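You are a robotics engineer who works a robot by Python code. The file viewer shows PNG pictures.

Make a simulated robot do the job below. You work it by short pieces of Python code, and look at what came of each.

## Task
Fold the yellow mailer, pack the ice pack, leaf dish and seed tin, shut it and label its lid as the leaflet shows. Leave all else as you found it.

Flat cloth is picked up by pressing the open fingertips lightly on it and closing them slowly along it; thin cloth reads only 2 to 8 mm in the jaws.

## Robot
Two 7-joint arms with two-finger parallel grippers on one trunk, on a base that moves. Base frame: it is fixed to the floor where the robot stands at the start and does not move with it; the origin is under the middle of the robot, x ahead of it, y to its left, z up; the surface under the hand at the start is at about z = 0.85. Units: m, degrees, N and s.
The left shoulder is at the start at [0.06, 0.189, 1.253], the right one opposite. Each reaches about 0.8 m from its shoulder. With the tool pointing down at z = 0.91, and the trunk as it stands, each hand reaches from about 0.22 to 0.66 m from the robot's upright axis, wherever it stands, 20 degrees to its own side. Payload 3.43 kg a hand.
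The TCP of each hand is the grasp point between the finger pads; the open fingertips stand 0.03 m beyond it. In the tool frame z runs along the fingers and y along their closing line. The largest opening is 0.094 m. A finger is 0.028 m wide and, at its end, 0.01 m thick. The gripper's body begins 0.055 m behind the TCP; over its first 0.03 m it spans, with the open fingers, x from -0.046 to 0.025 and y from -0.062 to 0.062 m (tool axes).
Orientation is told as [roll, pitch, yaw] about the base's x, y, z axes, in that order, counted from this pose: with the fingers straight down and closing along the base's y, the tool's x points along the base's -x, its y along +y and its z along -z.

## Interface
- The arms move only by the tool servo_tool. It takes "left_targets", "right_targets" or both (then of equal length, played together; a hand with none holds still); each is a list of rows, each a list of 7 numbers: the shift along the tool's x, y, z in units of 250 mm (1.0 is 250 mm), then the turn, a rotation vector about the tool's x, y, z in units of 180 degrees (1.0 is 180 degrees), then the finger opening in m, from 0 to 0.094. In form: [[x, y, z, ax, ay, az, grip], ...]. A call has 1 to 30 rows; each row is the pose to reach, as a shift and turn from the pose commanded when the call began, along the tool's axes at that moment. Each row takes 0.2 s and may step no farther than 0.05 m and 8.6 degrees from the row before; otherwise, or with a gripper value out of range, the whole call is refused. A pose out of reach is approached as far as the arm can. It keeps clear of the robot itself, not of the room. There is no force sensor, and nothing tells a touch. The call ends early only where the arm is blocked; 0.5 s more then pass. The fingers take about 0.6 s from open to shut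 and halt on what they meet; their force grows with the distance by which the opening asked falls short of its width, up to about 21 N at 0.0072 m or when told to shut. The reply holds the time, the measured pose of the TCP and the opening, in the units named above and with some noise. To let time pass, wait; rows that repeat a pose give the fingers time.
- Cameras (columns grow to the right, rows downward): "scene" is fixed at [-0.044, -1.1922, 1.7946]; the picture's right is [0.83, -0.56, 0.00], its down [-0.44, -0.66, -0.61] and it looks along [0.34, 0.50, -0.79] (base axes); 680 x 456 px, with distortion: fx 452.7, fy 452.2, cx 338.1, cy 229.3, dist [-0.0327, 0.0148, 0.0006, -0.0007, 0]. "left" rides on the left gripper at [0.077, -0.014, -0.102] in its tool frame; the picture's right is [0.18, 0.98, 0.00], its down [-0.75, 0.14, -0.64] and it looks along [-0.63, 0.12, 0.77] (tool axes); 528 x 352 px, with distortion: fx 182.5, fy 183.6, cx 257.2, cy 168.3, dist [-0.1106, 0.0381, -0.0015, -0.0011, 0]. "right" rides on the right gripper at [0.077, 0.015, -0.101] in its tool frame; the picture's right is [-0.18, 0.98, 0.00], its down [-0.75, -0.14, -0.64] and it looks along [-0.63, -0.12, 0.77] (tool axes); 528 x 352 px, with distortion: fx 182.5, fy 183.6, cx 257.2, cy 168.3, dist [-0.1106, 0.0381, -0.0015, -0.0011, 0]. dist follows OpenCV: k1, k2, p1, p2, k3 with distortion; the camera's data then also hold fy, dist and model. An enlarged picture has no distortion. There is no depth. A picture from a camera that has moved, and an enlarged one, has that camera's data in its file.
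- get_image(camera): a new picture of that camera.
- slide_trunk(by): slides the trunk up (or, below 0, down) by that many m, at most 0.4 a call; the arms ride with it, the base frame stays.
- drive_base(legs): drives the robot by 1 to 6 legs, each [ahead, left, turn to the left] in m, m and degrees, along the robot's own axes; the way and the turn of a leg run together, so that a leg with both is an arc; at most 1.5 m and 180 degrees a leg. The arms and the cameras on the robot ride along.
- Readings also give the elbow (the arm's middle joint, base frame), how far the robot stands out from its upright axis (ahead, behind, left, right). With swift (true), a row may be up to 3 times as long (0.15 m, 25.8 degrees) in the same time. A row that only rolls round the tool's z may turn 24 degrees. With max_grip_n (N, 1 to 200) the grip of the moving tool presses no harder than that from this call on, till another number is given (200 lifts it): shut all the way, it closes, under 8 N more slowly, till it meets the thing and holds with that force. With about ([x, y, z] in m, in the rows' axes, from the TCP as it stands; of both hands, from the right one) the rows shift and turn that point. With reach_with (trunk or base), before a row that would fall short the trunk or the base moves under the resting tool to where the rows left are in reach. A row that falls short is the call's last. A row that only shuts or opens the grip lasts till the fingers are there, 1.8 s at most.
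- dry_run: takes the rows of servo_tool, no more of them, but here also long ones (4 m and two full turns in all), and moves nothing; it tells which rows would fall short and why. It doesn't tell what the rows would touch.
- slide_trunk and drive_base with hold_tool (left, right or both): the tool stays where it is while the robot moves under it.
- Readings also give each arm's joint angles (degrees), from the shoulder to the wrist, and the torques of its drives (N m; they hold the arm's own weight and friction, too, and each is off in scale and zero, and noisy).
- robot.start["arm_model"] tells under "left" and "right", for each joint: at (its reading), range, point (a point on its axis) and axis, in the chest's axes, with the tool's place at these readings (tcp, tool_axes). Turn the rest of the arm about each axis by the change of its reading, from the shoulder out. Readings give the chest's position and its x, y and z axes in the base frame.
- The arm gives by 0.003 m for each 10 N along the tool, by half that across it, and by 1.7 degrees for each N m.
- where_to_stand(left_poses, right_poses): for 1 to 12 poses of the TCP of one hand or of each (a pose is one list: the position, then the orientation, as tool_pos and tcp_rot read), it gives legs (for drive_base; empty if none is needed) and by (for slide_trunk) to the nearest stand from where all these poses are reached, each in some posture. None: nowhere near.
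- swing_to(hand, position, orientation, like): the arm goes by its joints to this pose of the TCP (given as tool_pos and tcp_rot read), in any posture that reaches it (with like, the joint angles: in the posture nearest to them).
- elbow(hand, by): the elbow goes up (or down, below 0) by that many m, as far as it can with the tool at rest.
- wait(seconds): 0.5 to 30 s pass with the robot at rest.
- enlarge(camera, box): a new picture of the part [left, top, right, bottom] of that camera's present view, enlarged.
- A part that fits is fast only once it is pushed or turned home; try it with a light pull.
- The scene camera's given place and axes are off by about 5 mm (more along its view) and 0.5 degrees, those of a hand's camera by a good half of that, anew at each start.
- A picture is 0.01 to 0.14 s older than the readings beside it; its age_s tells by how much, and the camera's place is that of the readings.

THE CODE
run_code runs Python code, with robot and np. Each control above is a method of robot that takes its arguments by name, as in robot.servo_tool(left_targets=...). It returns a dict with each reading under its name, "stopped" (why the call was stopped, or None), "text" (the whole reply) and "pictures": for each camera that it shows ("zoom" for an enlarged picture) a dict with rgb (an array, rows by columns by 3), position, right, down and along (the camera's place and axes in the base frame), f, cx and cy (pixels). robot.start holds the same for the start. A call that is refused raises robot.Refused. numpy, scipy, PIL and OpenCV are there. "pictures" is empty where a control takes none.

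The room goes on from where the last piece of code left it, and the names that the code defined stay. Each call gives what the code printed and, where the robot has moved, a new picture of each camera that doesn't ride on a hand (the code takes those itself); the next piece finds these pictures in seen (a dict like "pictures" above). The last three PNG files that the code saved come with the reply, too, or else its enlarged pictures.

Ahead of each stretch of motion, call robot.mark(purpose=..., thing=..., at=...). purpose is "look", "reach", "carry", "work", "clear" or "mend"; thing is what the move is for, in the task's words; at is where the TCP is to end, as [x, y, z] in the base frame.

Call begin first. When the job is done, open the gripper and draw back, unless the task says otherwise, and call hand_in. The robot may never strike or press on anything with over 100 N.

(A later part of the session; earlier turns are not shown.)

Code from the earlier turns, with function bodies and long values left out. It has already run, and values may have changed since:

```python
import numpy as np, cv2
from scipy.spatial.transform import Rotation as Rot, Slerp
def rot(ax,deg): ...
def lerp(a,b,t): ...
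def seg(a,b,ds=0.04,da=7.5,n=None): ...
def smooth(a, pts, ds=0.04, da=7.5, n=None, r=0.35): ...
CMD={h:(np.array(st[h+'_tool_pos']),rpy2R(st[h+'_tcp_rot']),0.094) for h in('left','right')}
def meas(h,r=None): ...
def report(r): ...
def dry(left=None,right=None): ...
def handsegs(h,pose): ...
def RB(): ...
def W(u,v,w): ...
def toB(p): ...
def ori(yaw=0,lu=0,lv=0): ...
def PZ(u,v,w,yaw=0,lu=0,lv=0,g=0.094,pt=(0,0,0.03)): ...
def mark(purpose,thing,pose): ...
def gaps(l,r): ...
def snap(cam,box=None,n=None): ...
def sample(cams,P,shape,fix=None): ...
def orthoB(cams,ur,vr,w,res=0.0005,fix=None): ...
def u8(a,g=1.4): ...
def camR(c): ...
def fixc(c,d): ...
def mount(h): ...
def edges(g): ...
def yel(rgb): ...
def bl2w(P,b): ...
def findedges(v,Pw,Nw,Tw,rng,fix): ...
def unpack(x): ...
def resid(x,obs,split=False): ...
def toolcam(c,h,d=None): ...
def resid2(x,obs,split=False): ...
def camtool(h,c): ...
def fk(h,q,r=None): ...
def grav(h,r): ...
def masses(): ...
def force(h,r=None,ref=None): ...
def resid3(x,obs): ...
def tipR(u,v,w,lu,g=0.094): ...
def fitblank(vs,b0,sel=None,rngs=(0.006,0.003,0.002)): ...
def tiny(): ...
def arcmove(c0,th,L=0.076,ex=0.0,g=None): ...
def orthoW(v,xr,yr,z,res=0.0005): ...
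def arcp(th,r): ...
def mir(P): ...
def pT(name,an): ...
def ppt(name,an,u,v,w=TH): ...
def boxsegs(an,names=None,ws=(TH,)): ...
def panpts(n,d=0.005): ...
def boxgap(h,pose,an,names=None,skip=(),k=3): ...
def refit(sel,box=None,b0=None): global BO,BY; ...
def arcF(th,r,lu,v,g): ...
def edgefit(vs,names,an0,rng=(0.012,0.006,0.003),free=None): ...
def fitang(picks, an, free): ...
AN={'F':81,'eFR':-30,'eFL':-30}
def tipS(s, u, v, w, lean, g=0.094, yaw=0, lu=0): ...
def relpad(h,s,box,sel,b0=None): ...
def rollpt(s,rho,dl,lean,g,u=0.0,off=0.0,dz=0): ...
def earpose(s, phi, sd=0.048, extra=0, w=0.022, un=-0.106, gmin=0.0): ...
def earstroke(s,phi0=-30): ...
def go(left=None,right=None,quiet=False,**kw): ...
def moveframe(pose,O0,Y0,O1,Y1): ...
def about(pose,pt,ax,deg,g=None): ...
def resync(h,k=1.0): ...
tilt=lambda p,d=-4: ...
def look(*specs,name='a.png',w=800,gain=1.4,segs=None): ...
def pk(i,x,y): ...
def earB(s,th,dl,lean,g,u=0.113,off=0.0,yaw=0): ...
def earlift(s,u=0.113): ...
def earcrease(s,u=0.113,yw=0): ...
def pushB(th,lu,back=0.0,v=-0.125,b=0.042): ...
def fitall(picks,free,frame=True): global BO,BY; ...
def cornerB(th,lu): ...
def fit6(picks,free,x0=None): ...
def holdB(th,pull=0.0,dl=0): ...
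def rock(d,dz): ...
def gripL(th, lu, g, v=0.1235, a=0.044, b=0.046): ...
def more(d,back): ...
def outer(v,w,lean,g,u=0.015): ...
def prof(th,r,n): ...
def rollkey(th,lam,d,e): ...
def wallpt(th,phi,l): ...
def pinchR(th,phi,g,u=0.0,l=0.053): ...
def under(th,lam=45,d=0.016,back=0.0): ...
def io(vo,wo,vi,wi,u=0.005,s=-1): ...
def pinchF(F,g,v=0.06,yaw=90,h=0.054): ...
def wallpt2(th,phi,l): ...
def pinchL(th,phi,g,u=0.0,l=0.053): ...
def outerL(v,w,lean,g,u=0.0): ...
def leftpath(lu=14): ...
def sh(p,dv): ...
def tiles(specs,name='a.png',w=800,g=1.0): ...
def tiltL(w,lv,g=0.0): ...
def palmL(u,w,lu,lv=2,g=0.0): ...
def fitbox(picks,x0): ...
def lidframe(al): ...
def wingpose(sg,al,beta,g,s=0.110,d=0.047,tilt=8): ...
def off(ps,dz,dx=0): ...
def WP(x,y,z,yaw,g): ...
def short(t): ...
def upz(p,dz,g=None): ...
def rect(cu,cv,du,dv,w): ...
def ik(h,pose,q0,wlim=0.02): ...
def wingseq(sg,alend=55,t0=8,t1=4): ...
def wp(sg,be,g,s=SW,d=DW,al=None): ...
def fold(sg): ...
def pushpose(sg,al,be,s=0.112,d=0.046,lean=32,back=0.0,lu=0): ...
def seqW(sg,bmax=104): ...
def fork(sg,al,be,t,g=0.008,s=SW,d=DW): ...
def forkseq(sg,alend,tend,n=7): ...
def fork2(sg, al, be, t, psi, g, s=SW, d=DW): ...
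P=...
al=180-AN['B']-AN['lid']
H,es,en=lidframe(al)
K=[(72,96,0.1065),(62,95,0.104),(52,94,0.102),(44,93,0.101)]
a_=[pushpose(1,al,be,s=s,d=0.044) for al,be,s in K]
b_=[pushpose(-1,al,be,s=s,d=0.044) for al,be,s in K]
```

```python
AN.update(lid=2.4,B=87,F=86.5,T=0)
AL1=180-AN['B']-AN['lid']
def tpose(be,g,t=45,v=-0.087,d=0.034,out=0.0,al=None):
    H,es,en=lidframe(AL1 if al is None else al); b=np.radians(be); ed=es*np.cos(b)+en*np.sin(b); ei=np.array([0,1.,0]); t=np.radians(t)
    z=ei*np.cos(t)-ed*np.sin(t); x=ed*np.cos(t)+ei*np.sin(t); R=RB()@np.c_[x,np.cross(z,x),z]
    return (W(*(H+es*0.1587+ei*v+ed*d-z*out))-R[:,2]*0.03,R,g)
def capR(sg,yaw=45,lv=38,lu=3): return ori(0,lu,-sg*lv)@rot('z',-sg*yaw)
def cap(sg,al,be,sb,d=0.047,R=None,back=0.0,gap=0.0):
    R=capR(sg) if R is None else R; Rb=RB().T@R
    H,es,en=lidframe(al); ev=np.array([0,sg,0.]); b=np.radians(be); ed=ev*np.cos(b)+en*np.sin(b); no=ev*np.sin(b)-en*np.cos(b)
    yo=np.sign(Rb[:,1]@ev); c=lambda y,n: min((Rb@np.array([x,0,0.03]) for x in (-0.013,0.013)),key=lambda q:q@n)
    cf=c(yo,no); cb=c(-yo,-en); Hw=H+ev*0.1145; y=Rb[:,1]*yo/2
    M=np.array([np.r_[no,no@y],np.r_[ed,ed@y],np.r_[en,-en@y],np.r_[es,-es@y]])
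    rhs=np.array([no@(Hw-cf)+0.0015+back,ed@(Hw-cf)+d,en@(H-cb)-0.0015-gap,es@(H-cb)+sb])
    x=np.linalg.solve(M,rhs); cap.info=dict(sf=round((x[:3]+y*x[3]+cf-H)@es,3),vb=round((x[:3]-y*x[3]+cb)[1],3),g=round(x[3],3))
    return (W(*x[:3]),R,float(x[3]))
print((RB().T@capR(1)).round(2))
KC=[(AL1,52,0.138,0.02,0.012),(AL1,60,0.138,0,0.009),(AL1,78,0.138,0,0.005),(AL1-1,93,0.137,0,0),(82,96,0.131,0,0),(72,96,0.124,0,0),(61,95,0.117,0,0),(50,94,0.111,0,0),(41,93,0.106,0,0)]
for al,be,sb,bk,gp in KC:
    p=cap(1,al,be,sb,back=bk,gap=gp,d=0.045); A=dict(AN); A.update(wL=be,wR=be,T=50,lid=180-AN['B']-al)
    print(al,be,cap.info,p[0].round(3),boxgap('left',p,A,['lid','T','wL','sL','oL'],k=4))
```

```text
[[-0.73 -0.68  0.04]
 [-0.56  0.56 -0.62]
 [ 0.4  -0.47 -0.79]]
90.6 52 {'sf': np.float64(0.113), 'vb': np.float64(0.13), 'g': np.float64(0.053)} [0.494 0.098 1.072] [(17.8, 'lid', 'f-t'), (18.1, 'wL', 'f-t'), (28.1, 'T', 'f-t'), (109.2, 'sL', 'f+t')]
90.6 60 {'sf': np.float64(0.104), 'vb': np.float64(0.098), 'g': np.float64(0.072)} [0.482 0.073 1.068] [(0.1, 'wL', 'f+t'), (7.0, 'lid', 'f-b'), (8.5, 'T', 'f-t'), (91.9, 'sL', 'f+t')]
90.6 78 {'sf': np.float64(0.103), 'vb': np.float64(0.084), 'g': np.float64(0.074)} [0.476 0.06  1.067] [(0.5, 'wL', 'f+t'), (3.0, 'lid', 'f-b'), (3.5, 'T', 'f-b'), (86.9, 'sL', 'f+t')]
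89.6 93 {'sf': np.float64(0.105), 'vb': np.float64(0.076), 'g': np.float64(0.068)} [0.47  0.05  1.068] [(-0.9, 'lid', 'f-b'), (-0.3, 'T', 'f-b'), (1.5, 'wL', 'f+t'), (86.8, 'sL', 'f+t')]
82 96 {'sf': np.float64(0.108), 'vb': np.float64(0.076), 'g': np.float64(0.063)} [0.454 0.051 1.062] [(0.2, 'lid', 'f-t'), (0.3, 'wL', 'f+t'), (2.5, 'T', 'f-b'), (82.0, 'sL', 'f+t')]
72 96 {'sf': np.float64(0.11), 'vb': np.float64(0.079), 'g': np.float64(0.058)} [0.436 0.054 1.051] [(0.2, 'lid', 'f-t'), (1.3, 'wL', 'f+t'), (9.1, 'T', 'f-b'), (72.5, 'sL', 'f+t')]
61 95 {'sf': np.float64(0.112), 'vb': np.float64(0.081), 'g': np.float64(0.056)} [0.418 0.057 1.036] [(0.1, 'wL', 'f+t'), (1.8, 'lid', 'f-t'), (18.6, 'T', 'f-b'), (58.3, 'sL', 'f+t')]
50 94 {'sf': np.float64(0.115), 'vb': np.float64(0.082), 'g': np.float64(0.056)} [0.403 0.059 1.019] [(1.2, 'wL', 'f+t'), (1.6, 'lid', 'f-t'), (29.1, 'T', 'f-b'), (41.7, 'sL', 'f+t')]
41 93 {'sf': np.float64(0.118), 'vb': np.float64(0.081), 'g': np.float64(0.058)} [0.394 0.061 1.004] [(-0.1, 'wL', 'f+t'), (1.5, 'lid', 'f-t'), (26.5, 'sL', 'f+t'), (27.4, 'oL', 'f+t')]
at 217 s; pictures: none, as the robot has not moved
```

```python
def PT(tip,R,g): return (W(*tip)-R[:,2]*0.03,R,g)
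TT=45
t0=tpose(0,0.04,t=TT); hv=tpose(0,0.046,t=TT,out=0.045)
R0=CMD['right']; mid=lambda k: lerp(R0,hv,k)[1]
apT=smooth(R0,[PT((-0.022,-0.135,0.20),mid(0.35),0.02),PT((0.025,-0.135,0.295),mid(0.72),0.04),hv,t0],da=8.2)
fT=[tpose(0,0,t=TT)]+[tpose(b,0,t=TT) for b in np.linspace(0,100,14)[1:]]
capL0=cap(1,AL1,52,0.138,back=0.022,gap=0.014,d=0.045); capL0=(capL0[0],capL0[1],0.066)
capR0=cap(-1,AL1,52,0.138,back=0.022,gap=0.014,d=0.045); capR0=(capR0[0],capR0[1],0.066)
L0=CMD['left']; midl=lambda k: lerp(L0,capL0,k)[1]
apC=smooth(L0,[PT((-0.012,0.17,0.14),midl(0.3),0.02),PT((0.04,0.205,0.195),midl(0.7),0.05),PT((0.078,0.185,0.215),capL0[1],0.066),capL0],da=8.2)
NL=['lid','T','wL','wR','sL','sR']
for p in apT: print('T',toB(p[0]+p[1][:,2]*0.03).round(3),boxgap('right',p,AN,NL,k=1))
for p,b in zip(fT[1::3],np.linspace(0,100,14)[1::3]):
    A=dict(AN); A['T']=b; print('f',round(b),boxgap('right',p,A,['lid','wR','wL'],k=2))
for p in apC: print('L',toB(p[0]+p[1][:,2]*0.03).round(3),boxgap('left',p,AN,NL,k=1))
print(len(apT),dry(apC,apT+fT[1::2]+[fT[-1]]))
```

```text
T [-0.02  -0.124  0.123] [(4.0, 'wR', 'motor')]
T [-0.02  -0.127  0.145] [(21.1, 'wR', 'motor')]
T [-0.021 -0.13   0.168] [(34.8, 'wR', 'f+b')]
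T [-0.02  -0.133  0.191] [(35.5, 'wR', 'f+b')]
T [-0.014 -0.135  0.214] [(35.6, 'wR', 'f+t')]
T [-0.004 -0.135  0.237] [(38.8, 'wR', 'f+t')]
T [ 0.007 -0.135  0.26 ] [(49.0, 'wR', 'f+t')]
T [ 0.02  -0.134  0.28 ] [(41.6, 'T', 'f+t')]
T [ 0.035 -0.132  0.294] [(29.2, 'T', 'f+t')]
T [ 0.055 -0.127  0.299] [(14.4, 'T', 'f+t')]
T [ 0.075 -0.122  0.3  ] [(13.5, 'T', 'f+t')]
T [ 0.088 -0.101  0.285] [(19.8, 'T', 'f+t')]
T [ 0.088 -0.087  0.271] [(18.5, 'T', 'f+t')]
f 8 [(23.6, 'lid', 'f-t'), (34.3, 'wR', 'f-t')]
f 31 [(23.1, 'lid', 'f-t'), (33.3, 'wR', 'f-t')]
f 54 [(22.7, 'lid', 'f-t'), (31.6, 'wR', 'f-t')]
f 77 [(22.6, 'lid', 'f-t'), (28.5, 'wR', 'f-t')]
f 100 [(15.9, 'wR', 'body'), (20.5, 'lid', 'f-t')]
L [-0.017  0.135  0.119] [(8.8, 'wL', 'motor')]
L [-0.012  0.161  0.135] [(27.4, 'wL', 'f-b')]
L [0.003 0.18  0.156] [(13.3, 'wL', 'f-t')]
L [0.024 0.194 0.178] [(13.0, 'wL', 'f-t')]
L [0.045 0.2   0.197] [(23.4, 'wL', 'f-t')]
L [0.066 0.191 0.209] [(33.1, 'wL', 'f-t')]
L [0.087 0.167 0.205] [(26.2, 'lid', 'f-t')]
L [0.094 0.153 0.198] [(20.7, 'lid', 'f-t')]
13 right hand would fall short: row 8, 9, 10, 11, 12, 13, 14, 15 (row 8: joint 7 at its end (1 is at the shoulder); short by 0.004 m and 1.0 degrees; another posture of the arm reaches the last pose; with reach_with the robot looks for a place from which the rows are in reach)
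at 217 s; pictures: scene
```

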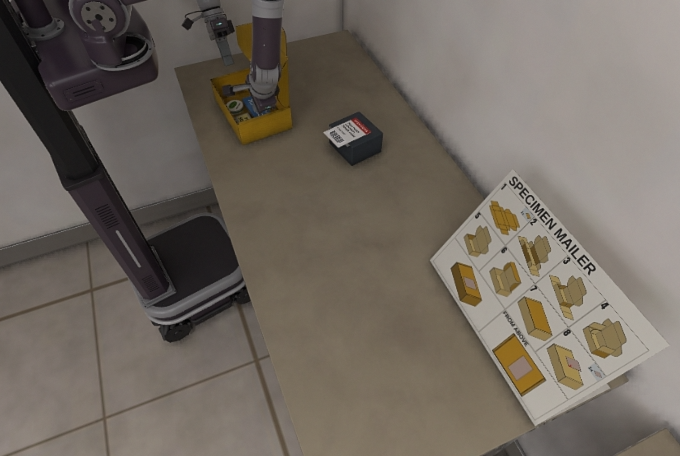

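```python
FL=rot('z',180)
def flip(p): return (p[0],p[1]@FL,p[2])
for TT,fl in ((45,1),(30,1),(55,1),(20,0),(30,0),(60,0)):
    F_=flip if fl else (lambda p:p)
    t0=F_(tpose(0,0.04,t=TT)); hv=F_(tpose(0,0.046,t=TT,out=0.045))
    mid=lambda k: lerp(R0,hv,k)[1]
    apT=smooth(R0,[PT((-0.022,-0.145,0.20),mid(0.35),0.02),PT((0.025,-0.15,0.29),mid(0.72),0.04),hv,t0],da=8.2)
    fT=[F_(tpose(b,0,t=TT)) for b in np.linspace(0,100,6)[1:]]
    cs=[F_(cap(-1,al,be,sb,back=bk,gap=gp,d=0.045)) for al,be,sb,bk,gp in KC[::2]]
    print(TT,fl,len(apT),short(dry(None,apT+fT+cs)),'rot to cap',np.degrees(Rot.from_matrix(fT[-1][1].T@cs[0][1]).magnitude()).round())
    if fl:
        for b,p in zip((20,60,100),fT[::2]):
            A=dict(AN); A['T']=b; print('    ',b,boxgap('right',p,A,['lid','wR','wL','sR'],k=2))
for (al,be,sb,bk,gp) in KC[1::2]:
    p=flip(cap(-1,al,be,sb,back=bk,gap=gp,d=0.045)); A=dict(AN); A.update(wL=be,wR=be,T=50,lid=180-AN['B']-al); print(al,be,boxgap('right',p,A,['lid','T','wR','sR','oR'],k=4))
print(short(dry(apC+[cap(1,al,be,sb,back=bk,gap=gp,d=0.045) for al,be,sb,bk,gp in KC[1:]])))
```

```text
45 1 13 ok rot to cap 73.0
     20 [(23.3, 'lid', 'f+t'), (33.9, 'wR', 'f+t')]
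     60 [(22.7, 'lid', 'f+t'), (30.8, 'wR', 'f+t')]
     100 [(15.9, 'wR', 'body'), (20.5, 'lid', 'f+t')]
30 1 14 ok rot to cap 70.0
     20 [(21.1, 'lid', 'f+t'), (33.4, 'wR', 'f+t')]
     60 [(20.5, 'lid', 'f+t'), (28.6, 'wR', 'f+b')]
     100 [(4.2, 'wR', 'f+b'), (18.4, 'lid', 'f+t')]
55 1 13 ok rot to cap 77.0
     20 [(25.2, 'lid', 'f+t'), (34.8, 'wR', 'f+t')]
     60 [(24.5, 'lid', 'f+t'), (31.3, 'wR', 'f+t')]
     100 [(22.4, 'lid', 'f+t'), (25.2, 'wR', 'body')]
20 0 14 right hand would fall short: row 10, 11, 12, 13, 14, 15 (row 10: joint 7 at its end (1 is at the shoulder); short by 0.019 m and 9.0 degrees; another posture of the arm r rot to cap 69.0
30 0 14 right hand would fall short: row 9, 10, 11, 12, 13, 14, 15 (row 9: joint 7 at its end (1 is at the shoulder); short by 0.006 m and 2.0 degrees; another posture of the arm rot to cap 70.0
60 0 13 right hand would fall short: row 8, 9, 10, 11, 12, 13, 14 (row 8: joint 7 at its end (1 is at the shoulder); short by 0.01 m and 3.0 degrees; another posture of the arm r rot to cap 79.0
90.6 60 [(-0.2, 'wR', 'f+t'), (7.0, 'lid', 'f-b'), (8.5, 'T', 'f-t'), (91.9, 'sR', 'f+t')]
89.6 93 [(-0.9, 'lid', 'f-b'), (-0.3, 'T', 'f-b'), (1.5, 'wR', 'f+t'), (86.8, 'sR', 'f+t')]
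72 96 [(0.7, 'lid', 'f-t'), (1.6, 'wR', 'f+t'), (9.1, 'T', 'f-b'), (72.5, 'sR', 'f+t')]
50 94 [(1.3, 'lid', 'f-t'), (1.8, 'wR', 'f+t'), (29.1, 'T', 'f-b'), (41.7, 'sR', 'f+t')]
ok
at 217 s; pictures: scene
```

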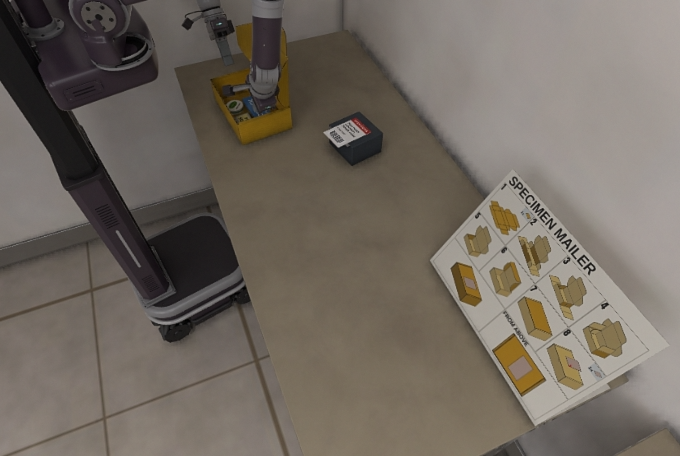

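```python
TT=48
t0=flip(tpose(0,0.04,t=TT)); hv=flip(tpose(0,0.046,t=TT,out=0.048))
mid=lambda k: lerp(R0,hv,k)[1]
apT=smooth(R0,[PT((-0.032,-0.14,0.20),mid(0.35),0.02),PT((0.022,-0.145,0.298),mid(0.72),0.04),hv,t0],da=8.2)
apC=smooth(L0,[PT((-0.018,0.175,0.14),midl(0.3),0.02),PT((0.036,0.212,0.2),midl(0.7),0.05),PT((0.078,0.19,0.217),capL0[1],0.066),capL0],n=len(apT))
gr=min(boxgap('right',p,AN,NL,k=1)[0] for p in apT); gl=min(boxgap('left',p,AN,NL,k=1)[0] for p in apC); t=dry(apC,apT); print(gr,gl,t)
if gr[0]>6 and gl[0]>6 and t.startswith('every'):
    mark('reach','yellow mailer: lid front flap',t0)
    r=go(apC,apT)
look(('scene',[205,0,345,145]),('left',None),('right',None),segs=boxsegs(AN,['base','F','lid','T','wR','wL']))
```

```text
(9.1, 'wR', 'motor') (6.0, 'wL', 'motor') every row is in reach
at 217 s; pictures: scene, a.png
```

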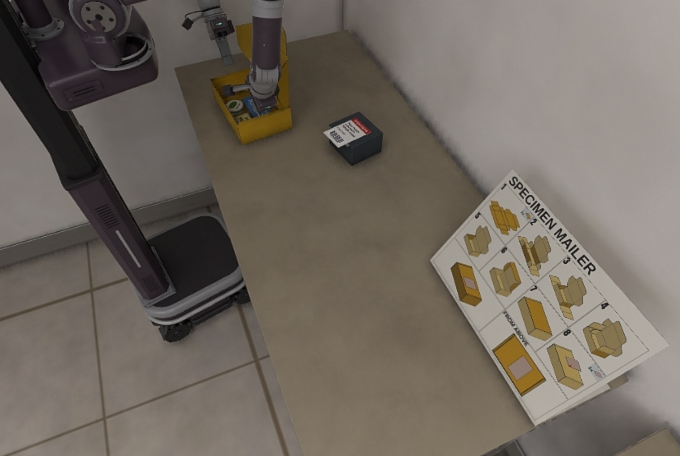

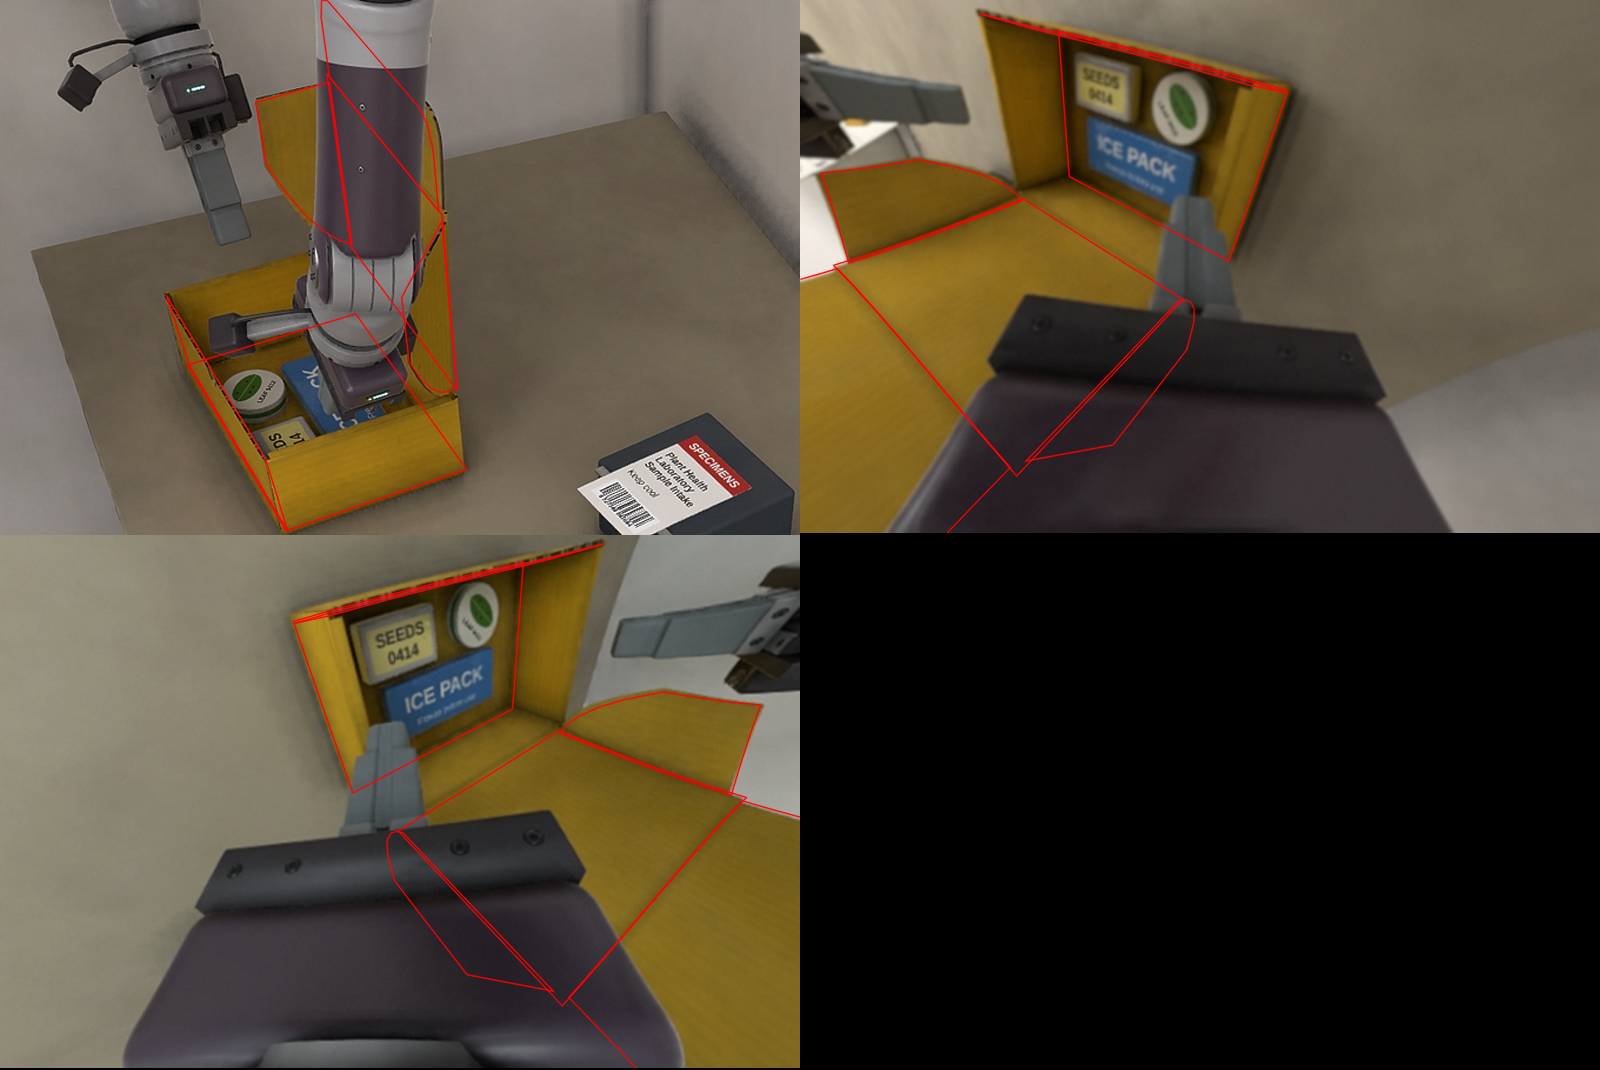

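```python
mark('reach','yellow mailer: lid front flap',t0)
r=go(apC,apT)
look(('scene',[205,0,345,145]),('left',None),('right',None),segs=boxsegs(AN,['base','F','lid','T','wR','wL']))
```

```text
t 220.5 stopped None
  left [0.497  0.0981 1.07  ] [-30.9, 23.8, 31.5] gap 0.066 | meas-cmd mm [ 1.1 -0.6 -1.8] deg 0.4 
     q [4.8, 40.0, 49.5, 56.7, 50.9, 52.4, -5.5] tau [1.19, -13.73, -10.2, -2.91, 0.56, 0.5, 0.07]
  right [ 0.4629 -0.1755  1.1426] [0.2, -42.0, 84.2] gap 0.0399 | meas-cmd mm [-0.1  2.4 -0.6] deg 0.5 
     q [17.8, 53.2, -7.2, 110.3, -123.3, -51.4, 30.3] tau [-0.19, -13.58, -8.12, -2.93, 0.31, -0.83, 0.07]
at 220 s; pictures: scene, a.png
```

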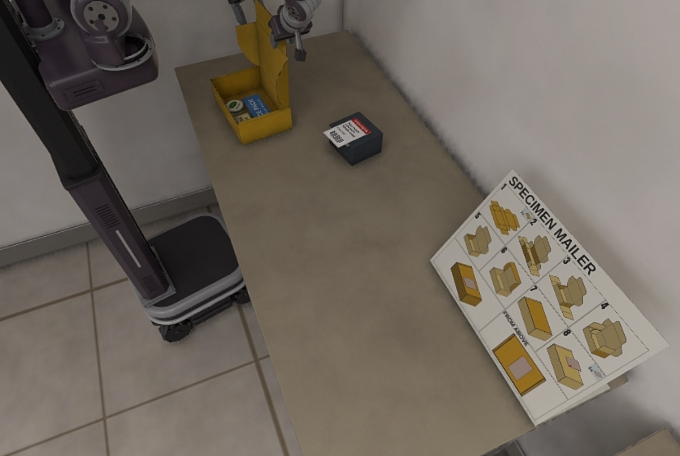

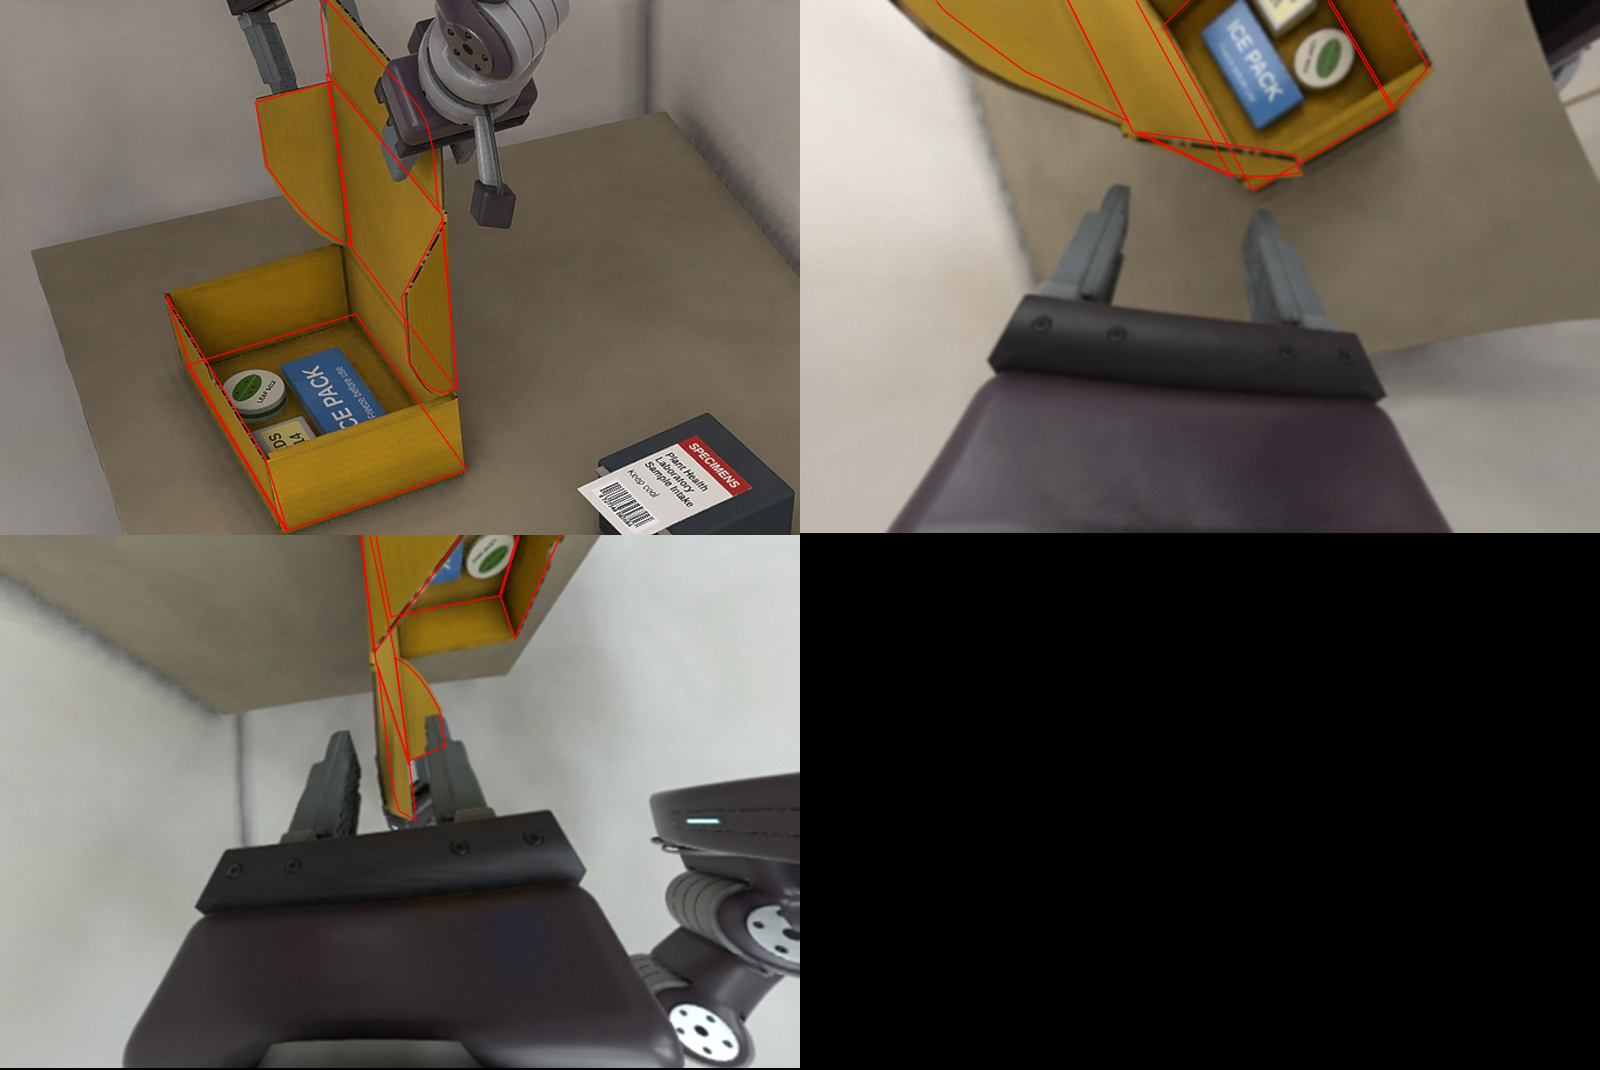

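```python
fT=[flip(tpose(0,0,t=TT))]+[flip(tpose(b,0,t=TT)) for b in np.linspace(0,101,14)[1:]]
cR0=flip(capR0); e1=flip(tpose(72,0.04,t=TT,out=0.04)); mid=lambda k: lerp(e1,cR0,k)[1]
rl=[flip(tpose(94,0.022,t=TT,out=0.008))]
rl+=smooth(rl[0],[e1,PT((0.05,-0.175,0.255),mid(0.5),0.055),PT((0.08,-0.19,0.222),mid(0.92),0.066),cR0],da=8.2)
A=dict(AN); A['T']=50
for p in rl: print(toB(p[0]+p[1][:,2]*0.03).round(3),round(p[2],3),boxgap('right',p,A,NL,k=2))
t=dry(None,fT+rl); print(len(fT+rl),t,gaps([CMD['left']],fT+rl))
if t.startswith('every'):
    mark('work','yellow mailer: lid front flap',fT[-1])
    r=go(right=fT); AN['T']=101
look(('scene',[205,0,345,145]),('left',None),('right',None),segs=boxsegs(AN,['base','F','lid','T','wR','wL']))
```

```text
[ 0.048 -0.092  0.234] 0.022 [(5.3, 'T', 'f-t'), (21.7, 'wR', 'f+b')]
[ 0.044 -0.096  0.238] 0.025 [(3.0, 'T', 'f-t'), (22.6, 'wR', 'f+b')]
[ 0.037 -0.104  0.246] 0.031 [(0.6, 'T', 'f-t'), (25.7, 'wR', 'f+b')]
[ 0.032 -0.112  0.253] 0.038 [(5.3, 'T', 'f-t'), (26.7, 'wR', 'f+t')]
[ 0.033 -0.127  0.256] 0.043 [(13.6, 'T', 'f-t'), (19.7, 'wR', 'f+t')]
[ 0.039 -0.145  0.256] 0.048 [(15.7, 'wR', 'f+t'), (26.1, 'T', 'f-t')]
[ 0.046 -0.163  0.254] 0.052 [(24.0, 'wR', 'f+t'), (38.9, 'T', 'f-t')]
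[ 0.055 -0.175  0.249] 0.056 [(30.8, 'wR', 'f+t'), (48.6, 'T', 'f-t')]
[ 0.065 -0.182  0.238] 0.06 [(32.7, 'wR', 'f+t'), (51.3, 'T', 'f-t')]
[ 0.076 -0.186  0.226] 0.064 [(37.8, 'wR', 'f+t'), (46.1, 'lid', 'f-t')]
[ 0.088 -0.168  0.207] 0.066 [(27.9, 'lid', 'f-t'), (28.2, 'wR', 'f-t')]
[ 0.094 -0.153  0.198] 0.066 [(20.7, 'lid', 'f-t'), (21.2, 'wR', 'f-t')]
26 every row is in reach (np.float64(0.2062), 'f-t', 0)
t 223.9 stopped None
  left [0.4968 0.0984 1.0699] [-31.0, 23.8, 31.6] gap 0.066 | meas-cmd mm [ 0.9 -0.3 -1.9] deg 0.4 
     q [4.8, 40.0, 50.8, 55.1, 50.8, 52.6, -5.2] tau [0.83, -13.04, -10.55, -3.37, 0.39, 0.65, 0.12]
  right [ 0.4067 -0.1722  1.0765] [-97.8, 7.3, 125.5] gap 0.0062 | meas-cmd mm [-0.7  0.  -0.2] deg 0.4 
     q [29.7, 85.2, 14.8, 108.6, -72.5, -108.0, -124.8] tau [-0.04, -11.08, -4.69, 0.36, -0.1, -0.85, 0.1]
at 224 s; pictures: scene, a.png
```

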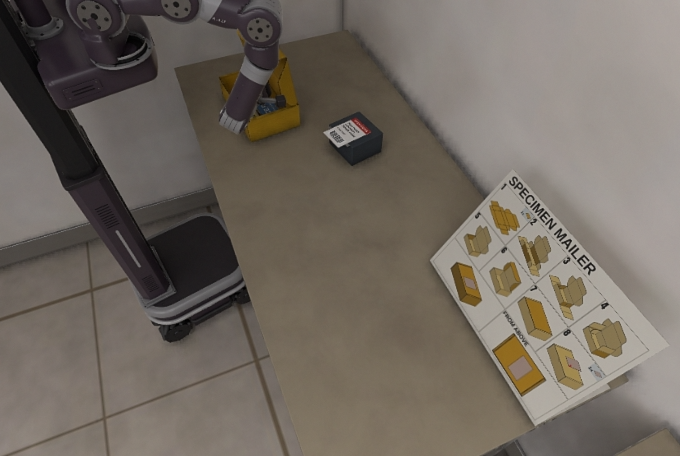

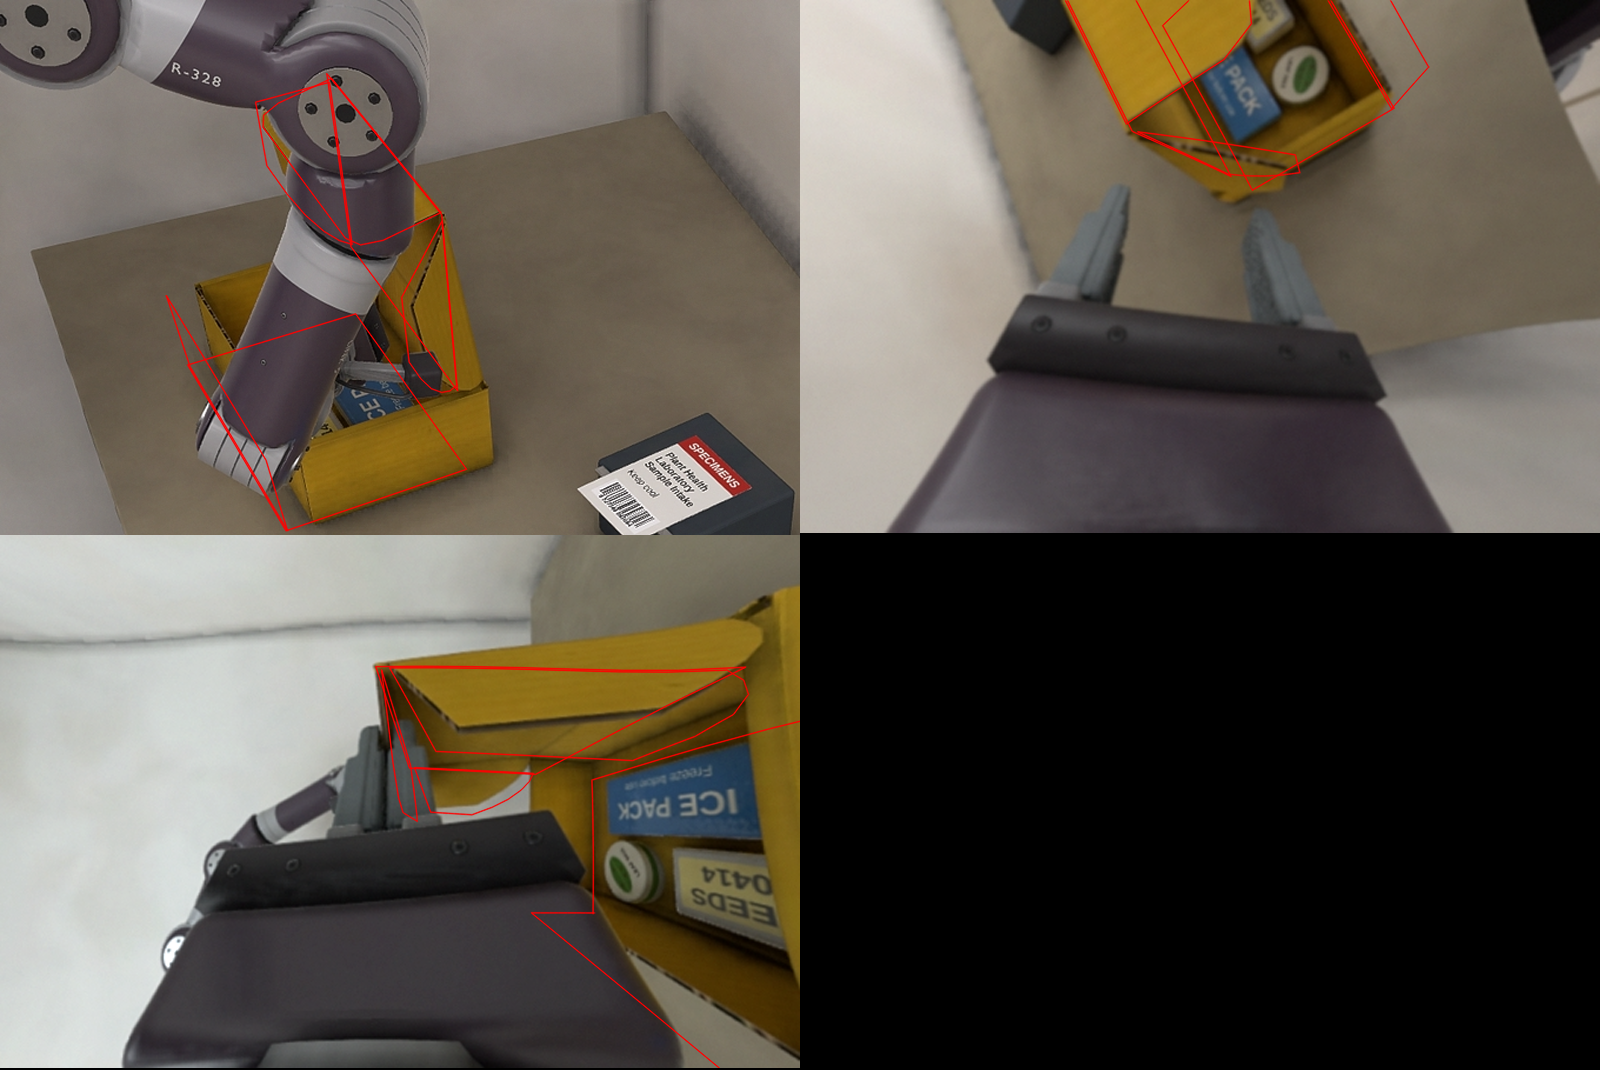

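```python
P=[pk(0,311,521)+('base',(-0.0828,-0.1256,0.001)),pk(0,492,461)+('base',(0.0828,-0.1256,0.001)),pk(0,195,286)+('oL',(-0.0825,0.2028,0.0015)),pk(0,486,385)+('B',(0.158,-0.1235,0.0015)),
   pk(0,444,214)+('lid',(0.3175,-0.1155,0.0015)),pk(1,1127,131)+('lid',(0.3175,0.1155,0.0015)),pk(1,1391,104)+('oL',(-0.0825,0.2028,0.0015)),pk(2,377,664)+('lid',(0.3175,-0.1155,0.0015)),pk(2,457,729)+('wR',(0.287,-0.182,0.0015))]
fitall(P,['B','lid','wR'])
AN['T']=101-(180-AL1-AN['B']-AN['lid'])*-1
look(('scene',[205,0,345,145]),('left',None),('right',None),segs=boxsegs(AN,['base','F','lid','T','wR','wL']))
```

```text
frame [ 0.4107 -0.0635  0.8503] -6.32 {'B': 91.1, 'lid': 4.7, 'wR': 49.8} res mm [  0.1   1.4   0.1   1.    0.1  -3.9  -3.4   3.2  -0.7  -0.    0.4  10.
  -0.6 -14.6   0.4  -0.5   1.1   0. ]
at 224 s; pictures: a.png
```

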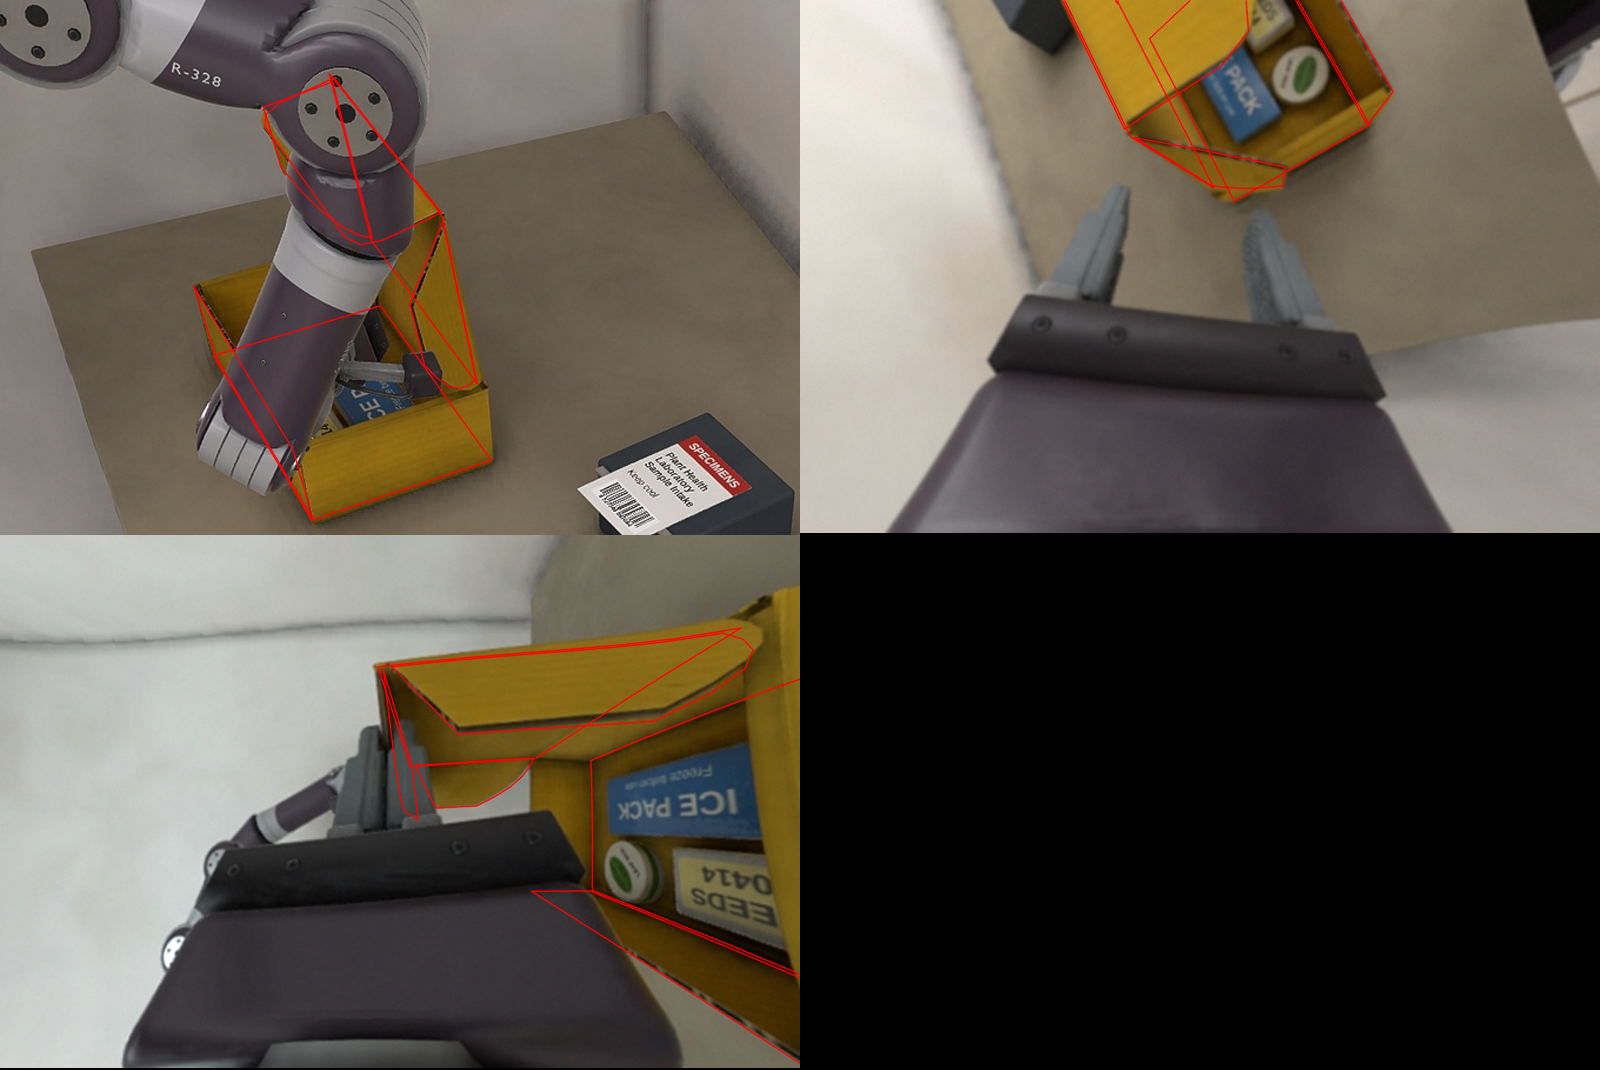

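```python
AN.update(B=87,lid=3,wR=51,wL=51,T=47); AL1=90
def caps(sg,K,lv=38,lu=3):
    out=[cap(sg,al,be,sb,back=bk,gap=gp,d=0.045,R=capR(sg,lv=lv,lu=lu)) for al,be,sb,bk,gp in K]
    return out if sg>0 else [flip(p) for p in out]
KC=[(AL1,51,0.136,0.018,0.014),(AL1,60,0.136,0,0.010),(AL1,78,0.136,0,0.006),(AL1-1,93,0.135,0,0.001),(82,96,0.130,0,0),(72,96,0.124,0,0),(61,95,0.117,0,0),(50,94,0.111,0,0),(41,93,0.106,0,0)]
for lv in (38,34,31):
    cl=caps(1,KC,lv); print(lv,short(dry(cl)))
    for p,k in list(zip(cl,KC))[3::2]:
        A=dict(AN); A.update(wL=k[1],lid=93-k[0]); print('   ',k[0],boxgap('left',p,A,['lid','T','wL','sL'],k=3))
cr=caps(-1,KC); cR0=(cr[0][0],cr[0][1],0.066)
e0=rl[0]; mid=lambda k: lerp(e1,cR0,k)[1]
rl=[e0]+smooth(e0,[e1,PT((0.035,-0.18,0.258),mid(0.5),0.055),PT((0.078,-0.19,0.222),mid(0.92),0.066),cR0],da=8.2)
for p in rl: print(toB(p[0]+p[1][:,2]*0.03).round(3),round(p[2],3),boxgap('right',p,AN,NL,k=2))
print(dry(None,rl+cr[1:])); print(boxgap('left',CMD['left'],AN,NL,k=3))
```

```text
38 ok
    89 [(-0.1, 'lid', 'f-b'), (0.0, 'wL', 'f+t'), (0.2, 'T', 'f-b')]
    72 [(0.2, 'lid', 'f-t'), (1.3, 'wL', 'f+t'), (9.0, 'T', 'f-b')]
    50 [(1.2, 'wL', 'f+t'), (1.6, 'lid', 'f-t'), (29.1, 'T', 'f-b')]
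34 ok
    89 [(-0.0, 'T', 'f-b'), (0.0, 'lid', 'f-t'), (1.0, 'wL', 'f+t')]
    72 [(0.2, 'wL', 'f+t'), (0.9, 'lid', 'f-t'), (9.0, 'T', 'f-b')]
    50 [(-0.1, 'wL', 'f+t'), (0.4, 'lid', 'f-t'), (29.0, 'T', 'f-b')]
31 ok
    89 [(0.0, 'lid', 'f-b'), (0.0, 'wL', 'f+t'), (0.2, 'T', 'f-b')]
    72 [(-0.1, 'lid', 'f-t'), (0.4, 'wL', 'f+t'), (9.0, 'T', 'f-b')]
    50 [(0.3, 'wL', 'f+t'), (1.4, 'lid', 'f-t'), (29.0, 'T', 'f-b')]
[ 0.024 -0.094  0.234] 0.022 [(21.3, 'T', 'f-t'), (36.7, 'wR', 'f+b')]
[ 0.021 -0.097  0.238] 0.025 [(19.0, 'T', 'f-t'), (37.6, 'wR', 'f+b')]
[ 0.014 -0.105  0.246] 0.031 [(18.6, 'T', 'f-t'), (40.4, 'wR', 'f+t')]
[ 0.008 -0.114  0.253] 0.038 [(23.0, 'T', 'f-t'), (41.5, 'wR', 'f+t')]
[ 0.012 -0.13   0.257] 0.043 [(27.9, 'T', 'f-t'), (33.1, 'wR', 'f+t')]
[ 0.021 -0.149  0.257] 0.048 [(26.6, 'wR', 'f+t'), (34.5, 'T', 'f-t')]
[ 0.03  -0.167  0.257] 0.052 [(34.7, 'wR', 'f+t'), (45.5, 'T', 'f-t')]
[ 0.042 -0.18   0.251] 0.057 [(39.5, 'wR', 'f+t'), (50.7, 'T', 'f-t')]
[ 0.057 -0.185  0.239] 0.061 [(35.9, 'wR', 'f+t'), (52.2, 'T', 'f-t')]
[ 0.073 -0.186  0.225] 0.065 [(37.1, 'wR', 'f+t'), (45.7, 'lid', 'f-t')]
[ 0.087 -0.165  0.205] 0.066 [(25.1, 'wR', 'f+t'), (25.4, 'lid', 'f-t')]
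[ 0.092 -0.15   0.196] 0.066 [(17.1, 'wR', 'f+t'), (18.5, 'lid', 'f-t')]
every row is in reach
[(4.4, 'wL', 'f-t'), (5.1, 'lid', 'f-t'), (16.0, 'T', 'f-t')]
at 224 s; pictures: scene
```

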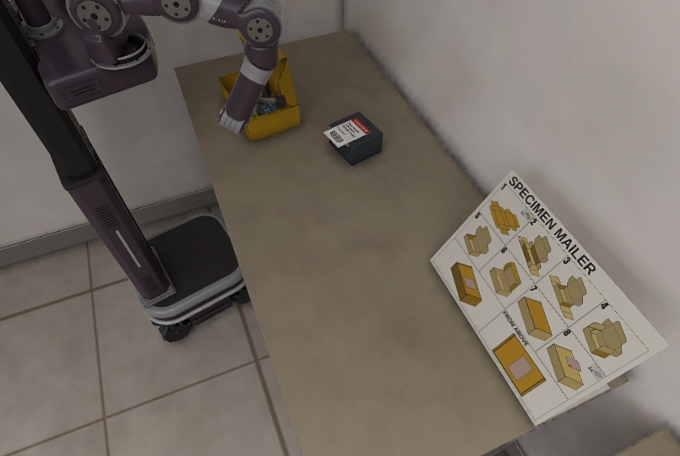

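```python
import inspect
cL0=caps(1,KC,lv=34)[0]; cL0=(cL0[0],cL0[1],0.066)
print(cL0, CMD['left'])
ll=seg(CMD['left'],cL0,n=4)
print(dry(ll,rl))
for p in rl: print(np.round(toB(p[0]+p[1][:,2]*0.03),3),round(p[2],3))
look(('scene',[205,0,345,145]),('scene',[140,0,440,240]),('left',None),('right',None))
```

```text
(array([0.51894895, 0.09153442, 1.07234583]), array([[-0.78690334, -0.61680236, -0.01838408],
       [-0.50271193,  0.65805731, -0.56057229],
       [ 0.35786009, -0.43187431, -0.82790141]]), 0.066) (array([0.49591995, 0.09869873, 1.07177407]), array([[-0.78189369, -0.62303426, -0.02169252],
       [-0.48005144,  0.6239241 , -0.61665982],
       [ 0.39773468, -0.4717489 , -0.78693081]]), np.float64(0.066))
every row is in reach
[ 0.024 -0.094  0.234] 0.022
[ 0.021 -0.097  0.238] 0.025
[ 0.014 -0.105  0.246] 0.031
[ 0.008 -0.114  0.253] 0.038
[ 0.012 -0.13   0.257] 0.043
[ 0.021 -0.149  0.257] 0.048
[ 0.03  -0.167  0.257] 0.052
[ 0.042 -0.18   0.251] 0.057
[ 0.057 -0.185  0.239] 0.061
[ 0.073 -0.186  0.225] 0.065
[ 0.087 -0.165  0.205] 0.066
[ 0.092 -0.15   0.196] 0.066
at 224 s; pictures: scene, a.png
```

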